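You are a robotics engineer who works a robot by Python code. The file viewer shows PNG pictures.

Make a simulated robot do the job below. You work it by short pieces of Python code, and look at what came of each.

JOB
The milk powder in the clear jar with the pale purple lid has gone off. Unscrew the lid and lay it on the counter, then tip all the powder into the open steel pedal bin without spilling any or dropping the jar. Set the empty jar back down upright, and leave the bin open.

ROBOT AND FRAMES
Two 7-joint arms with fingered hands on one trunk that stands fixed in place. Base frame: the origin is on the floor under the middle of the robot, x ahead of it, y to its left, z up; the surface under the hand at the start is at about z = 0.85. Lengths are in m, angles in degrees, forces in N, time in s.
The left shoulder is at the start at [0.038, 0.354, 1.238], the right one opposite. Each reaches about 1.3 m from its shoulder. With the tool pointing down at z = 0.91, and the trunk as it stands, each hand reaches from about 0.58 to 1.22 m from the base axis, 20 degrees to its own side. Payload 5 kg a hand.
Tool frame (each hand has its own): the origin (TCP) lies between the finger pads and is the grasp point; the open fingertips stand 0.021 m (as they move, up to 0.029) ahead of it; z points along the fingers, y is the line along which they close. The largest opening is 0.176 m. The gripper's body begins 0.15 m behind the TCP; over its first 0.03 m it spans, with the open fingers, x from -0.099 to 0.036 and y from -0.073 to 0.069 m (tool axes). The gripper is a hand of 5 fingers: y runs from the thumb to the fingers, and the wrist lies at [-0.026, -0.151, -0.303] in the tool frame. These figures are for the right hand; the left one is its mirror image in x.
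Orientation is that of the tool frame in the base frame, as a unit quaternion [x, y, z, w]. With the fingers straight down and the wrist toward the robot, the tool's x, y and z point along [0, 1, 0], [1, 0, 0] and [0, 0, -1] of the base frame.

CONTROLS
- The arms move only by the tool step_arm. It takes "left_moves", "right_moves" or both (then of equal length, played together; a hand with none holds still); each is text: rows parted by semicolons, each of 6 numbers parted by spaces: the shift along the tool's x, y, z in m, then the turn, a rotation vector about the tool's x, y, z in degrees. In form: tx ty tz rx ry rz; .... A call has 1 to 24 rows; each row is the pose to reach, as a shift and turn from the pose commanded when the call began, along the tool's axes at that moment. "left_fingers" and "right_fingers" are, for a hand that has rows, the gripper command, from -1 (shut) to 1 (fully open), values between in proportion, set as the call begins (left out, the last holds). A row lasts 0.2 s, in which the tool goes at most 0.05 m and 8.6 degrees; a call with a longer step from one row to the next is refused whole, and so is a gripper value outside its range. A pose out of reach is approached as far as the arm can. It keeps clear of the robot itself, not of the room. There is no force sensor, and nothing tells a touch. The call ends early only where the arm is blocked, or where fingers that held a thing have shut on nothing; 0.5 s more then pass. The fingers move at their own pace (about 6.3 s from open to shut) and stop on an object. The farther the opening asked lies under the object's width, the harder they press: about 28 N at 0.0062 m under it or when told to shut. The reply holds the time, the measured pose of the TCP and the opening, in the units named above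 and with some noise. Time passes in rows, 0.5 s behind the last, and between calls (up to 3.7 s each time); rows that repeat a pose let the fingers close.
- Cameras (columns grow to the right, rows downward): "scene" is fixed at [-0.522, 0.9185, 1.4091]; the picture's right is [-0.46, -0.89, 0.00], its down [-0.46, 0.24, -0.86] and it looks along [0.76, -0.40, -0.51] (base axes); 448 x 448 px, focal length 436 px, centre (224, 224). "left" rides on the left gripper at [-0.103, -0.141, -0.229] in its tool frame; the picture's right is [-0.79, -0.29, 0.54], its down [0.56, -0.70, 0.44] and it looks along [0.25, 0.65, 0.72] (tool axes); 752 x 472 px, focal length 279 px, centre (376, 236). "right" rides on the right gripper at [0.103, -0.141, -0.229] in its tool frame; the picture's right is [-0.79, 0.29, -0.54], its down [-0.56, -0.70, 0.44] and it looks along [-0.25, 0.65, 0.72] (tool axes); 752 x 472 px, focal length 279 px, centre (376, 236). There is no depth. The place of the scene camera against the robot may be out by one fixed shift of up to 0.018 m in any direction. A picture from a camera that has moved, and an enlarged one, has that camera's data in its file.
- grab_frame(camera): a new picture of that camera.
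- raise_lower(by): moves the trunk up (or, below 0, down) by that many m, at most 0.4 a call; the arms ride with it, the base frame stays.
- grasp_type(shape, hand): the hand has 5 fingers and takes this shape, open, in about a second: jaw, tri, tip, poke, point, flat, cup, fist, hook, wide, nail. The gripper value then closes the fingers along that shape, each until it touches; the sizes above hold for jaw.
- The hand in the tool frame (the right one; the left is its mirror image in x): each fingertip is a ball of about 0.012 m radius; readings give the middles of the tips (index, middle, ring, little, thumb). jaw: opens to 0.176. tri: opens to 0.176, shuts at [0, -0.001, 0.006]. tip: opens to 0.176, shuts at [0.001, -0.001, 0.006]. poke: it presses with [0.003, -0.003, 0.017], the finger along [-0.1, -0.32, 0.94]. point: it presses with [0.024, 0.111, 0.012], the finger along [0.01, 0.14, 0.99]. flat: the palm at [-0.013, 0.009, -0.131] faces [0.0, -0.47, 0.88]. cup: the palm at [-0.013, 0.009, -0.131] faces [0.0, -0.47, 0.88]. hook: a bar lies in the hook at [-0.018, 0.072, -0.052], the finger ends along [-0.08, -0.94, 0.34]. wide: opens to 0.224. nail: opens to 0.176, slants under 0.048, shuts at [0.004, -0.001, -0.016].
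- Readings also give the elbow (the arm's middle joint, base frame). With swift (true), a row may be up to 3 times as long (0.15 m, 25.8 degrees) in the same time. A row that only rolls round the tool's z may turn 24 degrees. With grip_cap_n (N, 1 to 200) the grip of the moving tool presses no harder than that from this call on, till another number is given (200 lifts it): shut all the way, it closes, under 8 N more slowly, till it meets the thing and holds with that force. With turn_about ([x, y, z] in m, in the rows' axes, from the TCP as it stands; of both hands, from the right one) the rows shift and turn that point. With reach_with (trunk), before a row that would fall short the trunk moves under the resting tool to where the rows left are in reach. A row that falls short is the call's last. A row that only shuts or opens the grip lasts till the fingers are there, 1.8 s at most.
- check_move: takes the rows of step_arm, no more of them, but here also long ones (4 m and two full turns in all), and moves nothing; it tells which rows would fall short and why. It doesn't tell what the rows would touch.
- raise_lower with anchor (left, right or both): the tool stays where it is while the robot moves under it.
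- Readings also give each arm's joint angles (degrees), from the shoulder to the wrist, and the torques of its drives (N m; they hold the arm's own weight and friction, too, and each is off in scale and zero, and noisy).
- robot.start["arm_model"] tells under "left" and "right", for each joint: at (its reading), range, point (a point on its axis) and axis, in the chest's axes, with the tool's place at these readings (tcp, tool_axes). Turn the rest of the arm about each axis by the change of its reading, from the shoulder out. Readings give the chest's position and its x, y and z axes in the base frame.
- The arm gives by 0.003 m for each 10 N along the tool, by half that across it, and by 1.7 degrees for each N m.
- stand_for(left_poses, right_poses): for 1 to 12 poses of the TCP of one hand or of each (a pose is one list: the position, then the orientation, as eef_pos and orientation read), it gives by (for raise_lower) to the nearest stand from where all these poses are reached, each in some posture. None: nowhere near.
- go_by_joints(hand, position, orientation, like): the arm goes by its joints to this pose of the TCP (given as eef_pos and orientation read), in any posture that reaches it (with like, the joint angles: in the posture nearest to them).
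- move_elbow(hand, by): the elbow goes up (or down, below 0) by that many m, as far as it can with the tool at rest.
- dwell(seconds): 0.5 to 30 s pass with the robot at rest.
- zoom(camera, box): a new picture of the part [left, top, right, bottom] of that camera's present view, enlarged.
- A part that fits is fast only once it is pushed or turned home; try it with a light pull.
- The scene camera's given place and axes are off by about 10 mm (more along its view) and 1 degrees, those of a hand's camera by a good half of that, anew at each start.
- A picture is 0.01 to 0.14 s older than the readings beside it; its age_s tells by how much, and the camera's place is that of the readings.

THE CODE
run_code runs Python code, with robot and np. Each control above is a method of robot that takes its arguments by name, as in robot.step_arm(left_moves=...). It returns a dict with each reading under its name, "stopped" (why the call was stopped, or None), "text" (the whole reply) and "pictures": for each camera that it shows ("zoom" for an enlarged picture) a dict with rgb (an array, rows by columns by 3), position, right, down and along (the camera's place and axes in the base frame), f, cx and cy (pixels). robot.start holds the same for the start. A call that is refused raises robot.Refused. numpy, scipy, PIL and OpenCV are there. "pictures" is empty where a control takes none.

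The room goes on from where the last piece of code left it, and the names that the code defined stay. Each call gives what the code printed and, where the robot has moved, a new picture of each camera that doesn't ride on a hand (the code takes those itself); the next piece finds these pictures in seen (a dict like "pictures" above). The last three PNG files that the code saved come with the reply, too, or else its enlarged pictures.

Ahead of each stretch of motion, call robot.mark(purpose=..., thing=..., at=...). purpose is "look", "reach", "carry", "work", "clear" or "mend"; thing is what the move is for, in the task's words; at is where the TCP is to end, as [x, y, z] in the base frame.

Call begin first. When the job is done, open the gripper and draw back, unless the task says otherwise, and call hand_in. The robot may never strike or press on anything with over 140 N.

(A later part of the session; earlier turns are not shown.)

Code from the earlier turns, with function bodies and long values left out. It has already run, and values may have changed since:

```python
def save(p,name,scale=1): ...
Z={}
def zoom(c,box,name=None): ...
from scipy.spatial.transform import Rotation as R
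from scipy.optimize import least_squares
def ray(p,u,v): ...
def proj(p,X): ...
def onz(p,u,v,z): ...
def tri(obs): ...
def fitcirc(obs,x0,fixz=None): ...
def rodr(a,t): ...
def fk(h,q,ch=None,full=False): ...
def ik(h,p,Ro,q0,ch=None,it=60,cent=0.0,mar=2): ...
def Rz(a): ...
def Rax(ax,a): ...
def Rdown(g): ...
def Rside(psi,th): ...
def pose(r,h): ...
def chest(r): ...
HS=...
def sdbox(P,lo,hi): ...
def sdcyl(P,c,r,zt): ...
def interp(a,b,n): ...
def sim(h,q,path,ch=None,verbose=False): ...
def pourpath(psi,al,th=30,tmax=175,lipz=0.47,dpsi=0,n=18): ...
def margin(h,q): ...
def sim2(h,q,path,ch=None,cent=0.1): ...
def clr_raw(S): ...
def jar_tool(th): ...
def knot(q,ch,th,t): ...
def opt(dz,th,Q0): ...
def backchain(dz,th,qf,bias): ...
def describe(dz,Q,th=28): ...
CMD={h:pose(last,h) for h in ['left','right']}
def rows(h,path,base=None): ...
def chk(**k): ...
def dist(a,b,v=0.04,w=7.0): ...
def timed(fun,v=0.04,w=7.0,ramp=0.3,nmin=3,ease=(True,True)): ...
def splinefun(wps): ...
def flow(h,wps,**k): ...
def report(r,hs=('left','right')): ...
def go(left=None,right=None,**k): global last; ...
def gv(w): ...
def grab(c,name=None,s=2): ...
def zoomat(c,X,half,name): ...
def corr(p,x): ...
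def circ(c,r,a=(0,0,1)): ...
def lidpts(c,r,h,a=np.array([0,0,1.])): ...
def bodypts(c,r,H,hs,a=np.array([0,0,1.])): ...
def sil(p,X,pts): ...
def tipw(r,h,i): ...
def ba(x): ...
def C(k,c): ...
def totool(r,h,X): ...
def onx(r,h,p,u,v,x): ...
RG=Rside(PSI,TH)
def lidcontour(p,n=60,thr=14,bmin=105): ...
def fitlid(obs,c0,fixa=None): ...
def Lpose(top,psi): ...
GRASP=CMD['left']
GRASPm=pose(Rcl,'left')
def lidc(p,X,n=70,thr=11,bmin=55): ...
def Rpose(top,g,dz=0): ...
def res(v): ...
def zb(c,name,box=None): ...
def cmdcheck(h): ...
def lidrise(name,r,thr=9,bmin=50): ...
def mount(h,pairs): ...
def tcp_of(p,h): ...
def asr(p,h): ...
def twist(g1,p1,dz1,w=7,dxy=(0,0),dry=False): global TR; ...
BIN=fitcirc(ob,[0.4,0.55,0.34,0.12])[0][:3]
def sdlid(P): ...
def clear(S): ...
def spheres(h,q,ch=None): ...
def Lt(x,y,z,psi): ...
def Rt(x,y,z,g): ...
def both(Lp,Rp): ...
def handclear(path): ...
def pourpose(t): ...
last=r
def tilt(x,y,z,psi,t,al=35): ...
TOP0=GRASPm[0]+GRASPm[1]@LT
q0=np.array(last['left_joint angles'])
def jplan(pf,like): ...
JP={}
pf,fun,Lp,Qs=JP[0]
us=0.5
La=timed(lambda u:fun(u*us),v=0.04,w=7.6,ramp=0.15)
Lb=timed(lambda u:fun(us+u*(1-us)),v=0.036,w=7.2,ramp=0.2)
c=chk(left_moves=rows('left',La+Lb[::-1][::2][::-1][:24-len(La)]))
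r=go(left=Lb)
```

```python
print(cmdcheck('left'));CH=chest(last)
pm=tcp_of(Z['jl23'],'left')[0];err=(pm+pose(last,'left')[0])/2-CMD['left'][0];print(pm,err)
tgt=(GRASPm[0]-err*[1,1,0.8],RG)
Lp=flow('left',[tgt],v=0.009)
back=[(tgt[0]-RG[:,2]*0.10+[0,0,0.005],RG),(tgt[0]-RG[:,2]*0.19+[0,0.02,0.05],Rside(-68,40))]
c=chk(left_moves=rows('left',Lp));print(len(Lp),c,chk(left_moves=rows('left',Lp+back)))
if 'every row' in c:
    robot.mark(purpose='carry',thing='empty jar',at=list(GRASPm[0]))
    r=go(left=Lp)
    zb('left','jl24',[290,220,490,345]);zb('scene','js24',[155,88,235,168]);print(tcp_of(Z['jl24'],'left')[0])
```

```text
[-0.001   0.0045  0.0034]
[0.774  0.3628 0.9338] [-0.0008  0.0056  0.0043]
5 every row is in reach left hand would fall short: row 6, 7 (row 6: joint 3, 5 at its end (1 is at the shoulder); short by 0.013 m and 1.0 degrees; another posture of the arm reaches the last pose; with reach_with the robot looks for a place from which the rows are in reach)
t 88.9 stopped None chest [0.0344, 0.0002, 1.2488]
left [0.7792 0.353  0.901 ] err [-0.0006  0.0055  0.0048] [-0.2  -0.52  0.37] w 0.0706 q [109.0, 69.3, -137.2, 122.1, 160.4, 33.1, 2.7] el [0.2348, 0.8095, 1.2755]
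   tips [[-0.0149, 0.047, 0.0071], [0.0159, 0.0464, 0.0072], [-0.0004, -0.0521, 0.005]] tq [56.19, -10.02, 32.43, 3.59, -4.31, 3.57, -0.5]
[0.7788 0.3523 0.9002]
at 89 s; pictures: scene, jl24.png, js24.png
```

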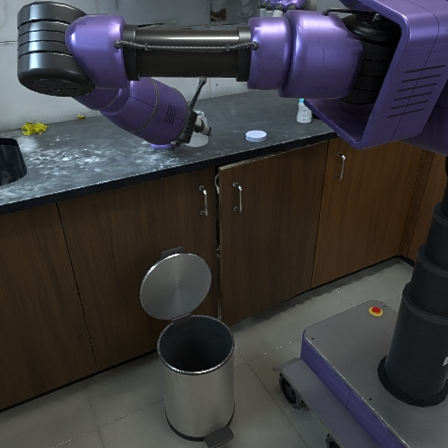

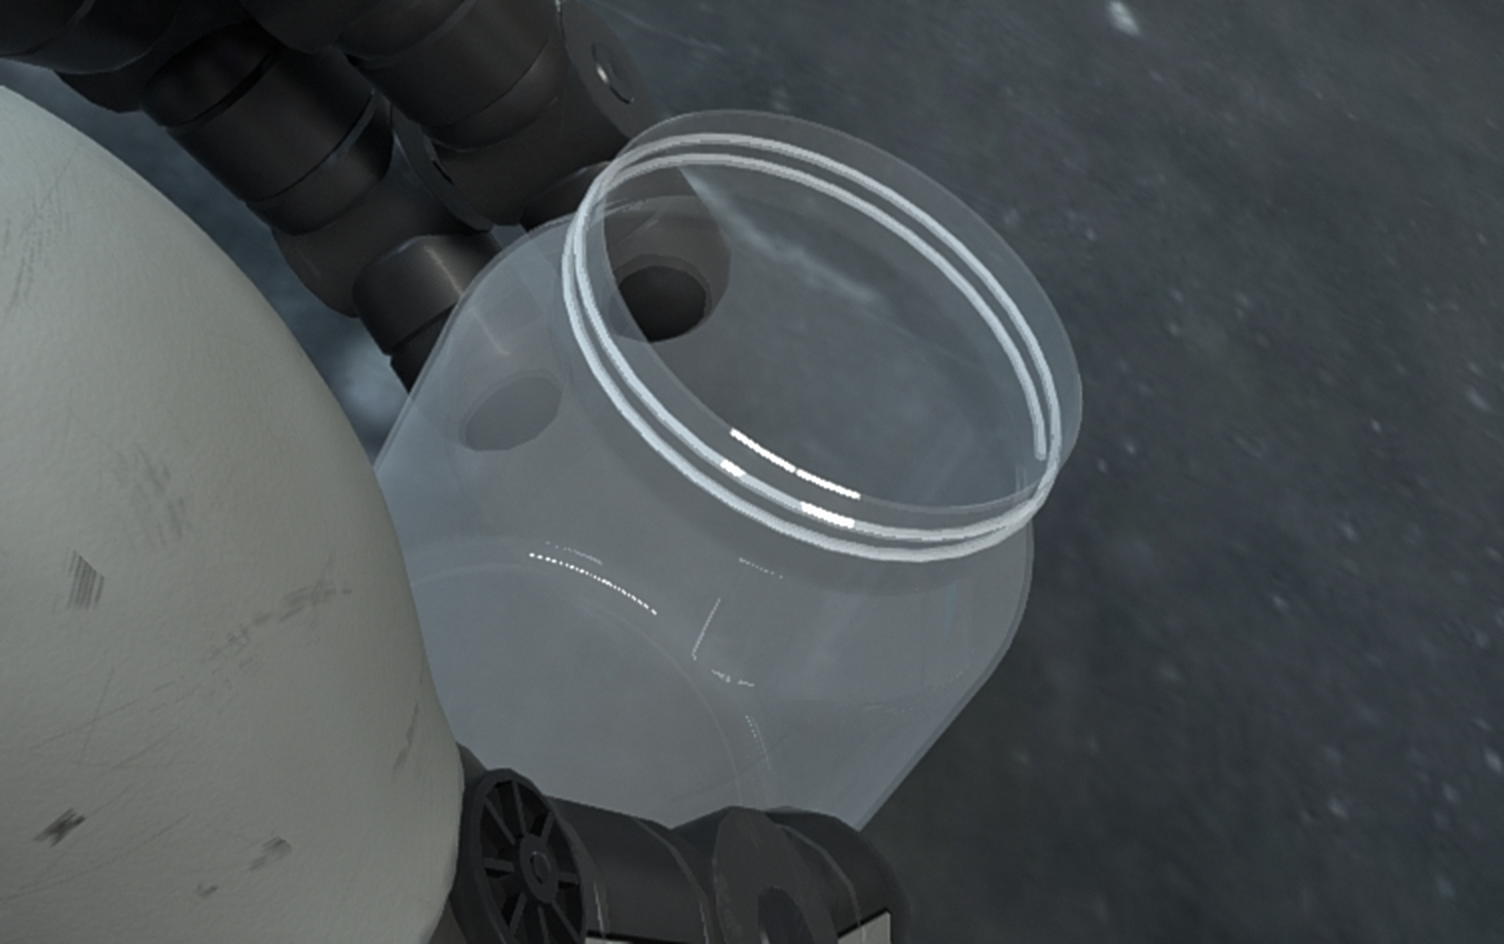

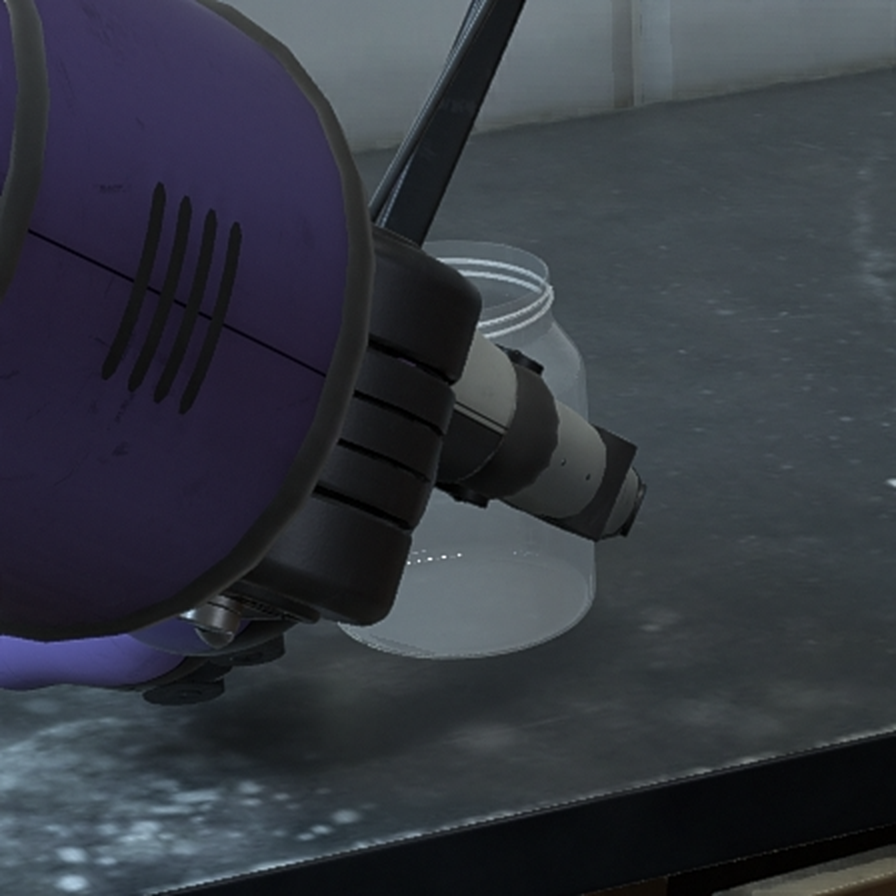

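```python
robot.mark(purpose='clear',thing='empty jar',at=list(GRASPm[0]))
r=go(left=[CMD['left']],left_fingers=gv(0.13))
zb('left','jl25',[250,200,536,380])
p0=CMD['left'][0];err=pose(last,'left')[0]-p0
def jarclr(path):
    Hh=HS.copy();Hh[[0,4],1]=0.078;Hh[[1,5],1]=0.085;Hh[12,1]=-0.08;Hh[13,1]=-0.085
    return min((sdcyl(Hh[:,:3]@Ro.T+p+err,TOP0,0.0415,0.958)-Hh[:,3]).min() for p,Ro in path).round(3)
OPT={}
for nm,w in dict(a=[(p0+[-0.025,0.055,0.03],Rside(-68,30)),(p0+[-0.05,0.19,0.09],Rside(-88,30))],
  b=[(p0+[-0.02,0.05,0.04],Rside(-72,30)),(p0+[-0.04,0.18,0.10],Rside(-100,30))],
  c=[(p0+[-0.03,0.06,0.02],Rside(-62,32)),(p0+[-0.06,0.19,0.06],Rside(-68,38))],
  d=[(p0+[-0.02,0.04,0.05],Rside(-60,38)),(p0+[-0.03,0.16,0.12],Rside(-62,55))]).items():
    Lp=flow('left',w,v=0.028);OPT[nm]=Lp;print(nm,len(Lp),jarclr(Lp),chk(left_moves=rows('left',Lp))[:160])
```

```text
t 90.5 stopped None chest [0.0346, 0.0002, 1.2487]
left [0.7791 0.3533 0.9003] err [-0.0007  0.0058  0.0041] [-0.18 -0.36  0.47] w 0.1321 q [109.0, 69.3, -137.3, 122.0, 160.4, 33.1, 2.7] el [0.2348, 0.8095, 1.2755]
   tips [[-0.0145, 0.0768, 0.007], [0.0156, 0.0768, 0.0082], [-0.0004, -0.0788, 0.006]] tq [60.03, -10.58, 35.13, 3.75, -4.57, 3.56, -0.47]
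a 10 0.024 every row is in reach
b 10 0.024 every row is in reach
c 10 0.024 left hand would fall short: row 5, 6, 7, 8, 9, 10 (row 5: joint 3, 5 at its end (1 is at the shoulder); short by 0.02 m and 2.0 degrees; another posture of the 
d 10 0.023 left hand would fall short: row 3, 4, 5, 6, 7, 8, 9, 10 (row 3: joint 3, 5 at its end (1 is at the shoulder); short by 0.025 m and 4.0 degrees; another posture
at 91 s; pictures: scene, jl25.png
```

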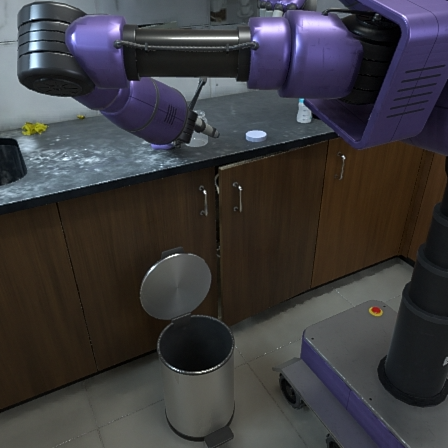

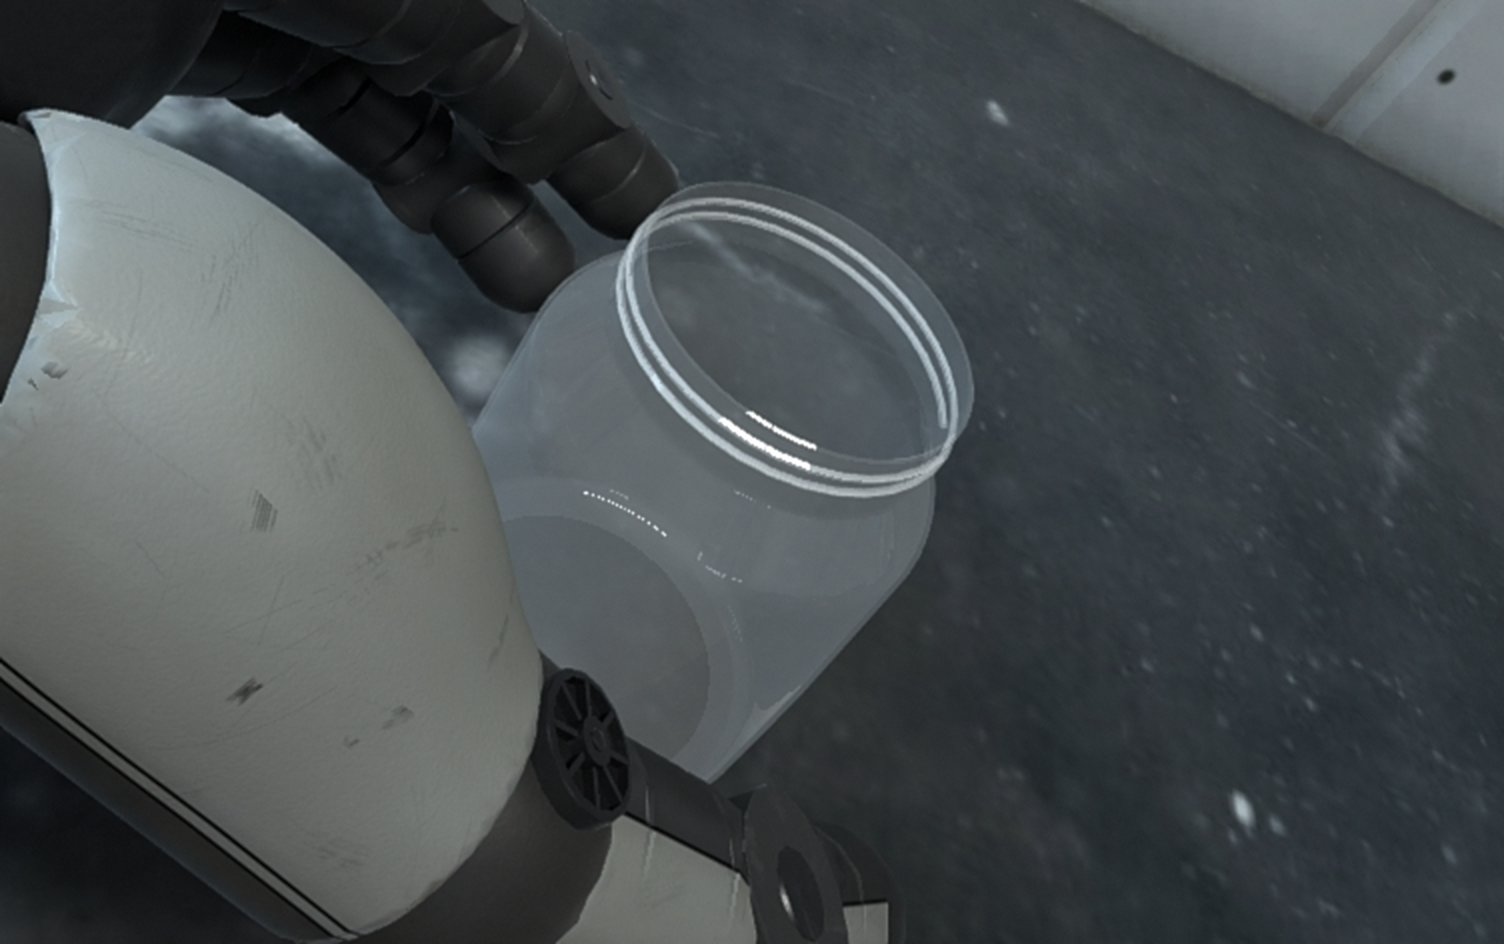

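```python
pick=OPT['a']
for w in [[(p0+[-0.03,0.055,0.03],Rside(-70,30)),(p0+[-0.16,0.2,0.09],Rside(-100,32))],[(p0+[-0.028,0.055,0.03],Rside(-72,30)),(p0+[-0.15,0.2,0.09],Rside(-108,30))],[(p0+[-0.026,0.055,0.03],Rside(-72,30)),(p0+[-0.11,0.2,0.09],Rside(-104,30))]]:
    Lp=flow('left',w,v=0.03);c=chk(left_moves=rows('left',Lp));print(len(Lp),jarclr(Lp),c[:120])
    if 'every row' in c and jarclr(Lp)>0.012: pick=Lp;break
robot.mark(purpose='clear',thing='empty jar',at=list(pick[-1][0]))
r=go(left=pick,left_fingers=1)
grab('left','l26');zoomat('left',BIN-[0,0,0.1],70,'b26');zb('scene','s26',[150,60,350,260])
```

```text
12 0.024 every row is in reach
t 94.2 stopped None chest [0.0346, 0.0001, 1.2487]
left [0.6171 0.5508 0.9874] err [-0.0027  0.0033  0.0012] [-0.43 -0.19  0.38] w 0.1685 q [101.0, 92.9, -110.7, 98.5, 157.1, -49.9, -18.7] el [0.0469, 0.8543, 1.2349]
   tips [[-0.015, 0.0989, 0.0062], [0.0153, 0.0994, 0.0072], [-0.0003, -0.1006, 0.0044]] tq [43.9, -8.6, 39.21, 1.11, 5.36, 1.22, -0.43]
at 96 s; pictures: scene, l26.png, b26.png, s26.png
```

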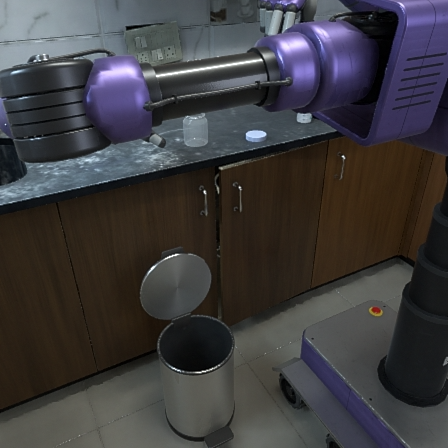

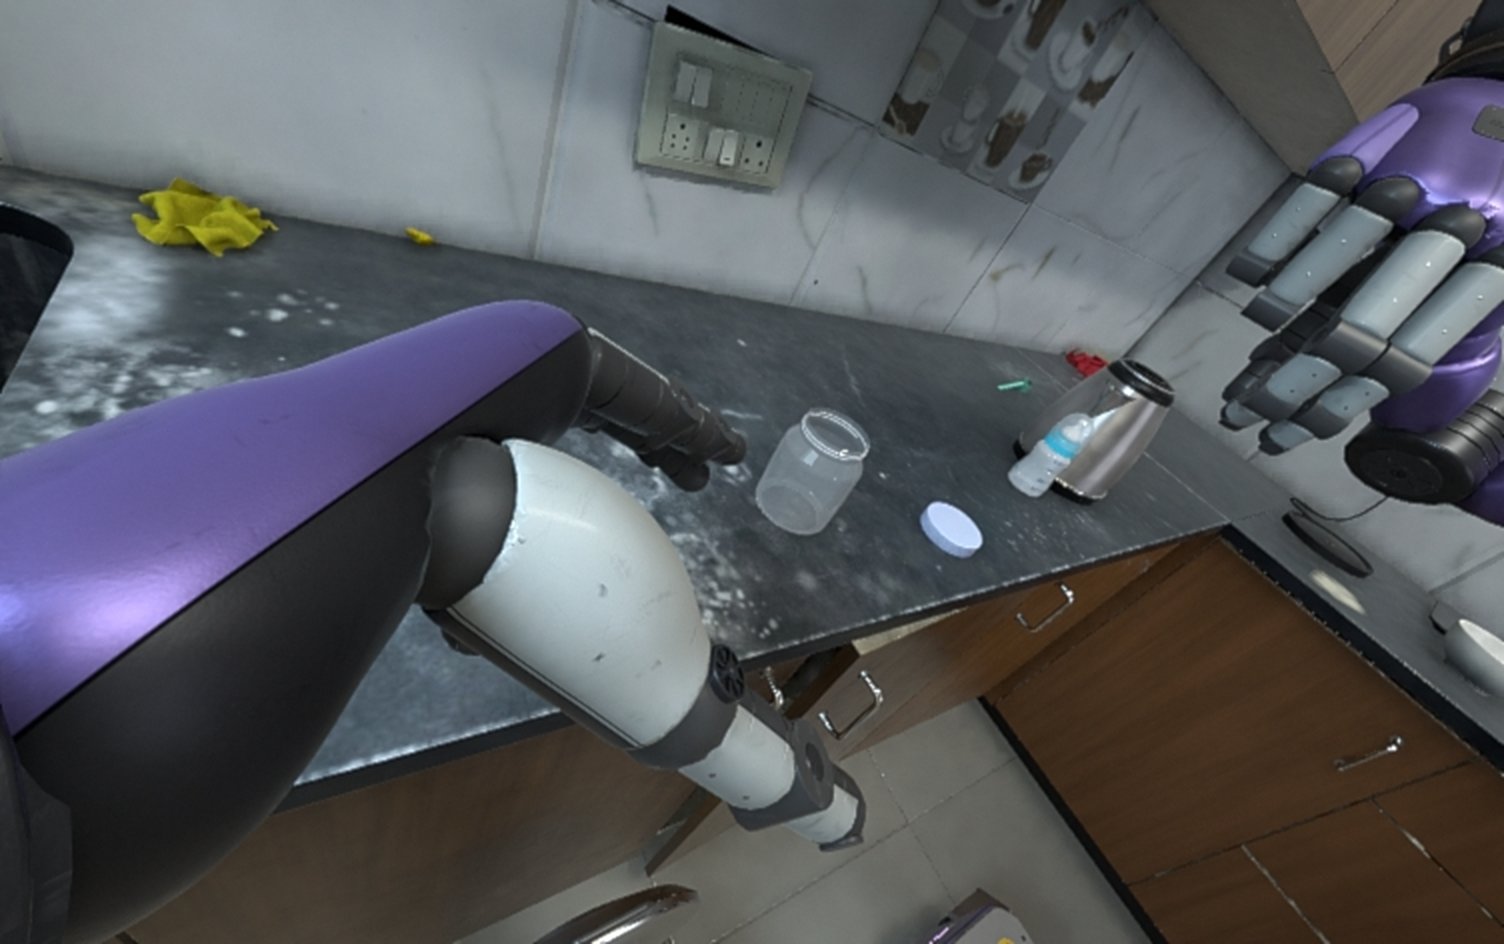

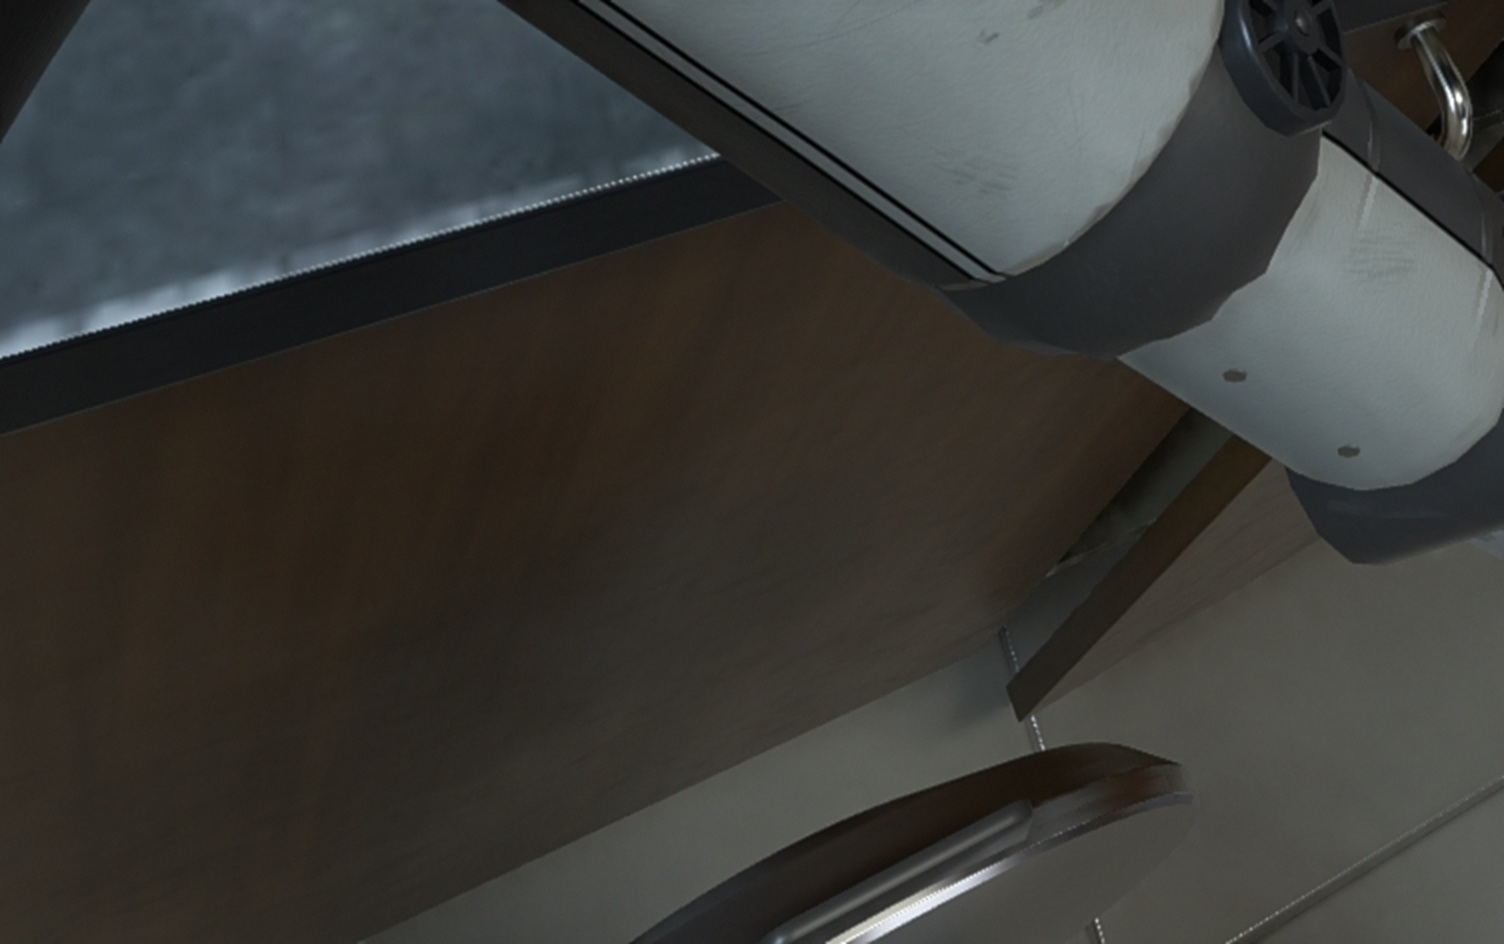

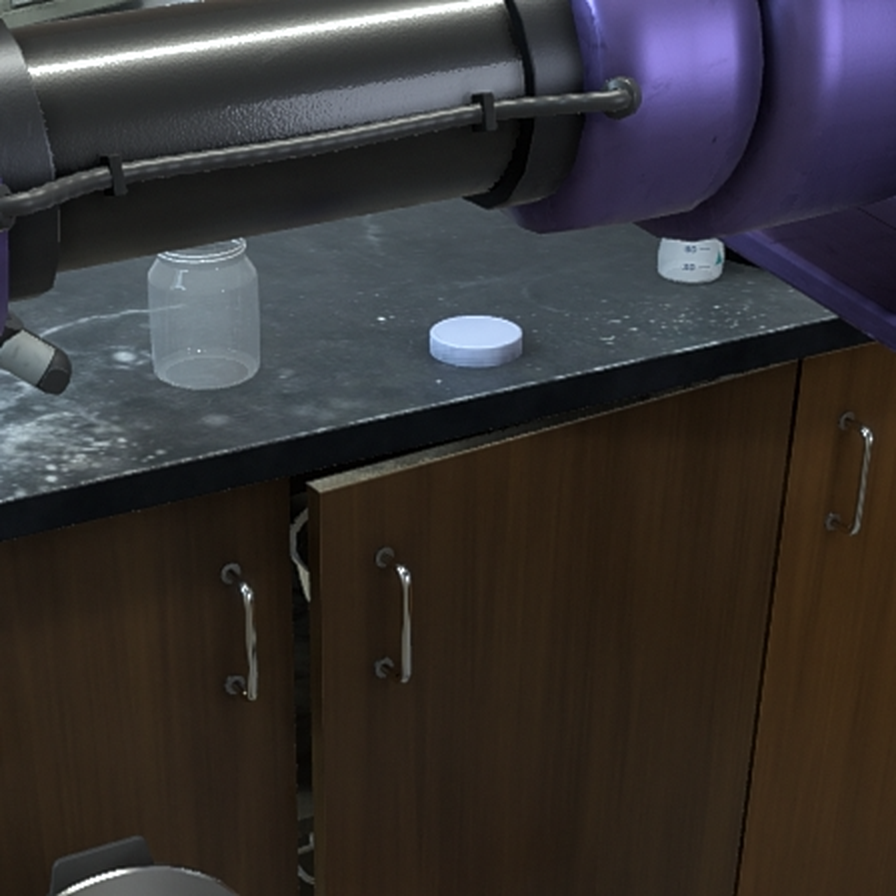

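Request:
hand_in()

```text
Handed in.
```

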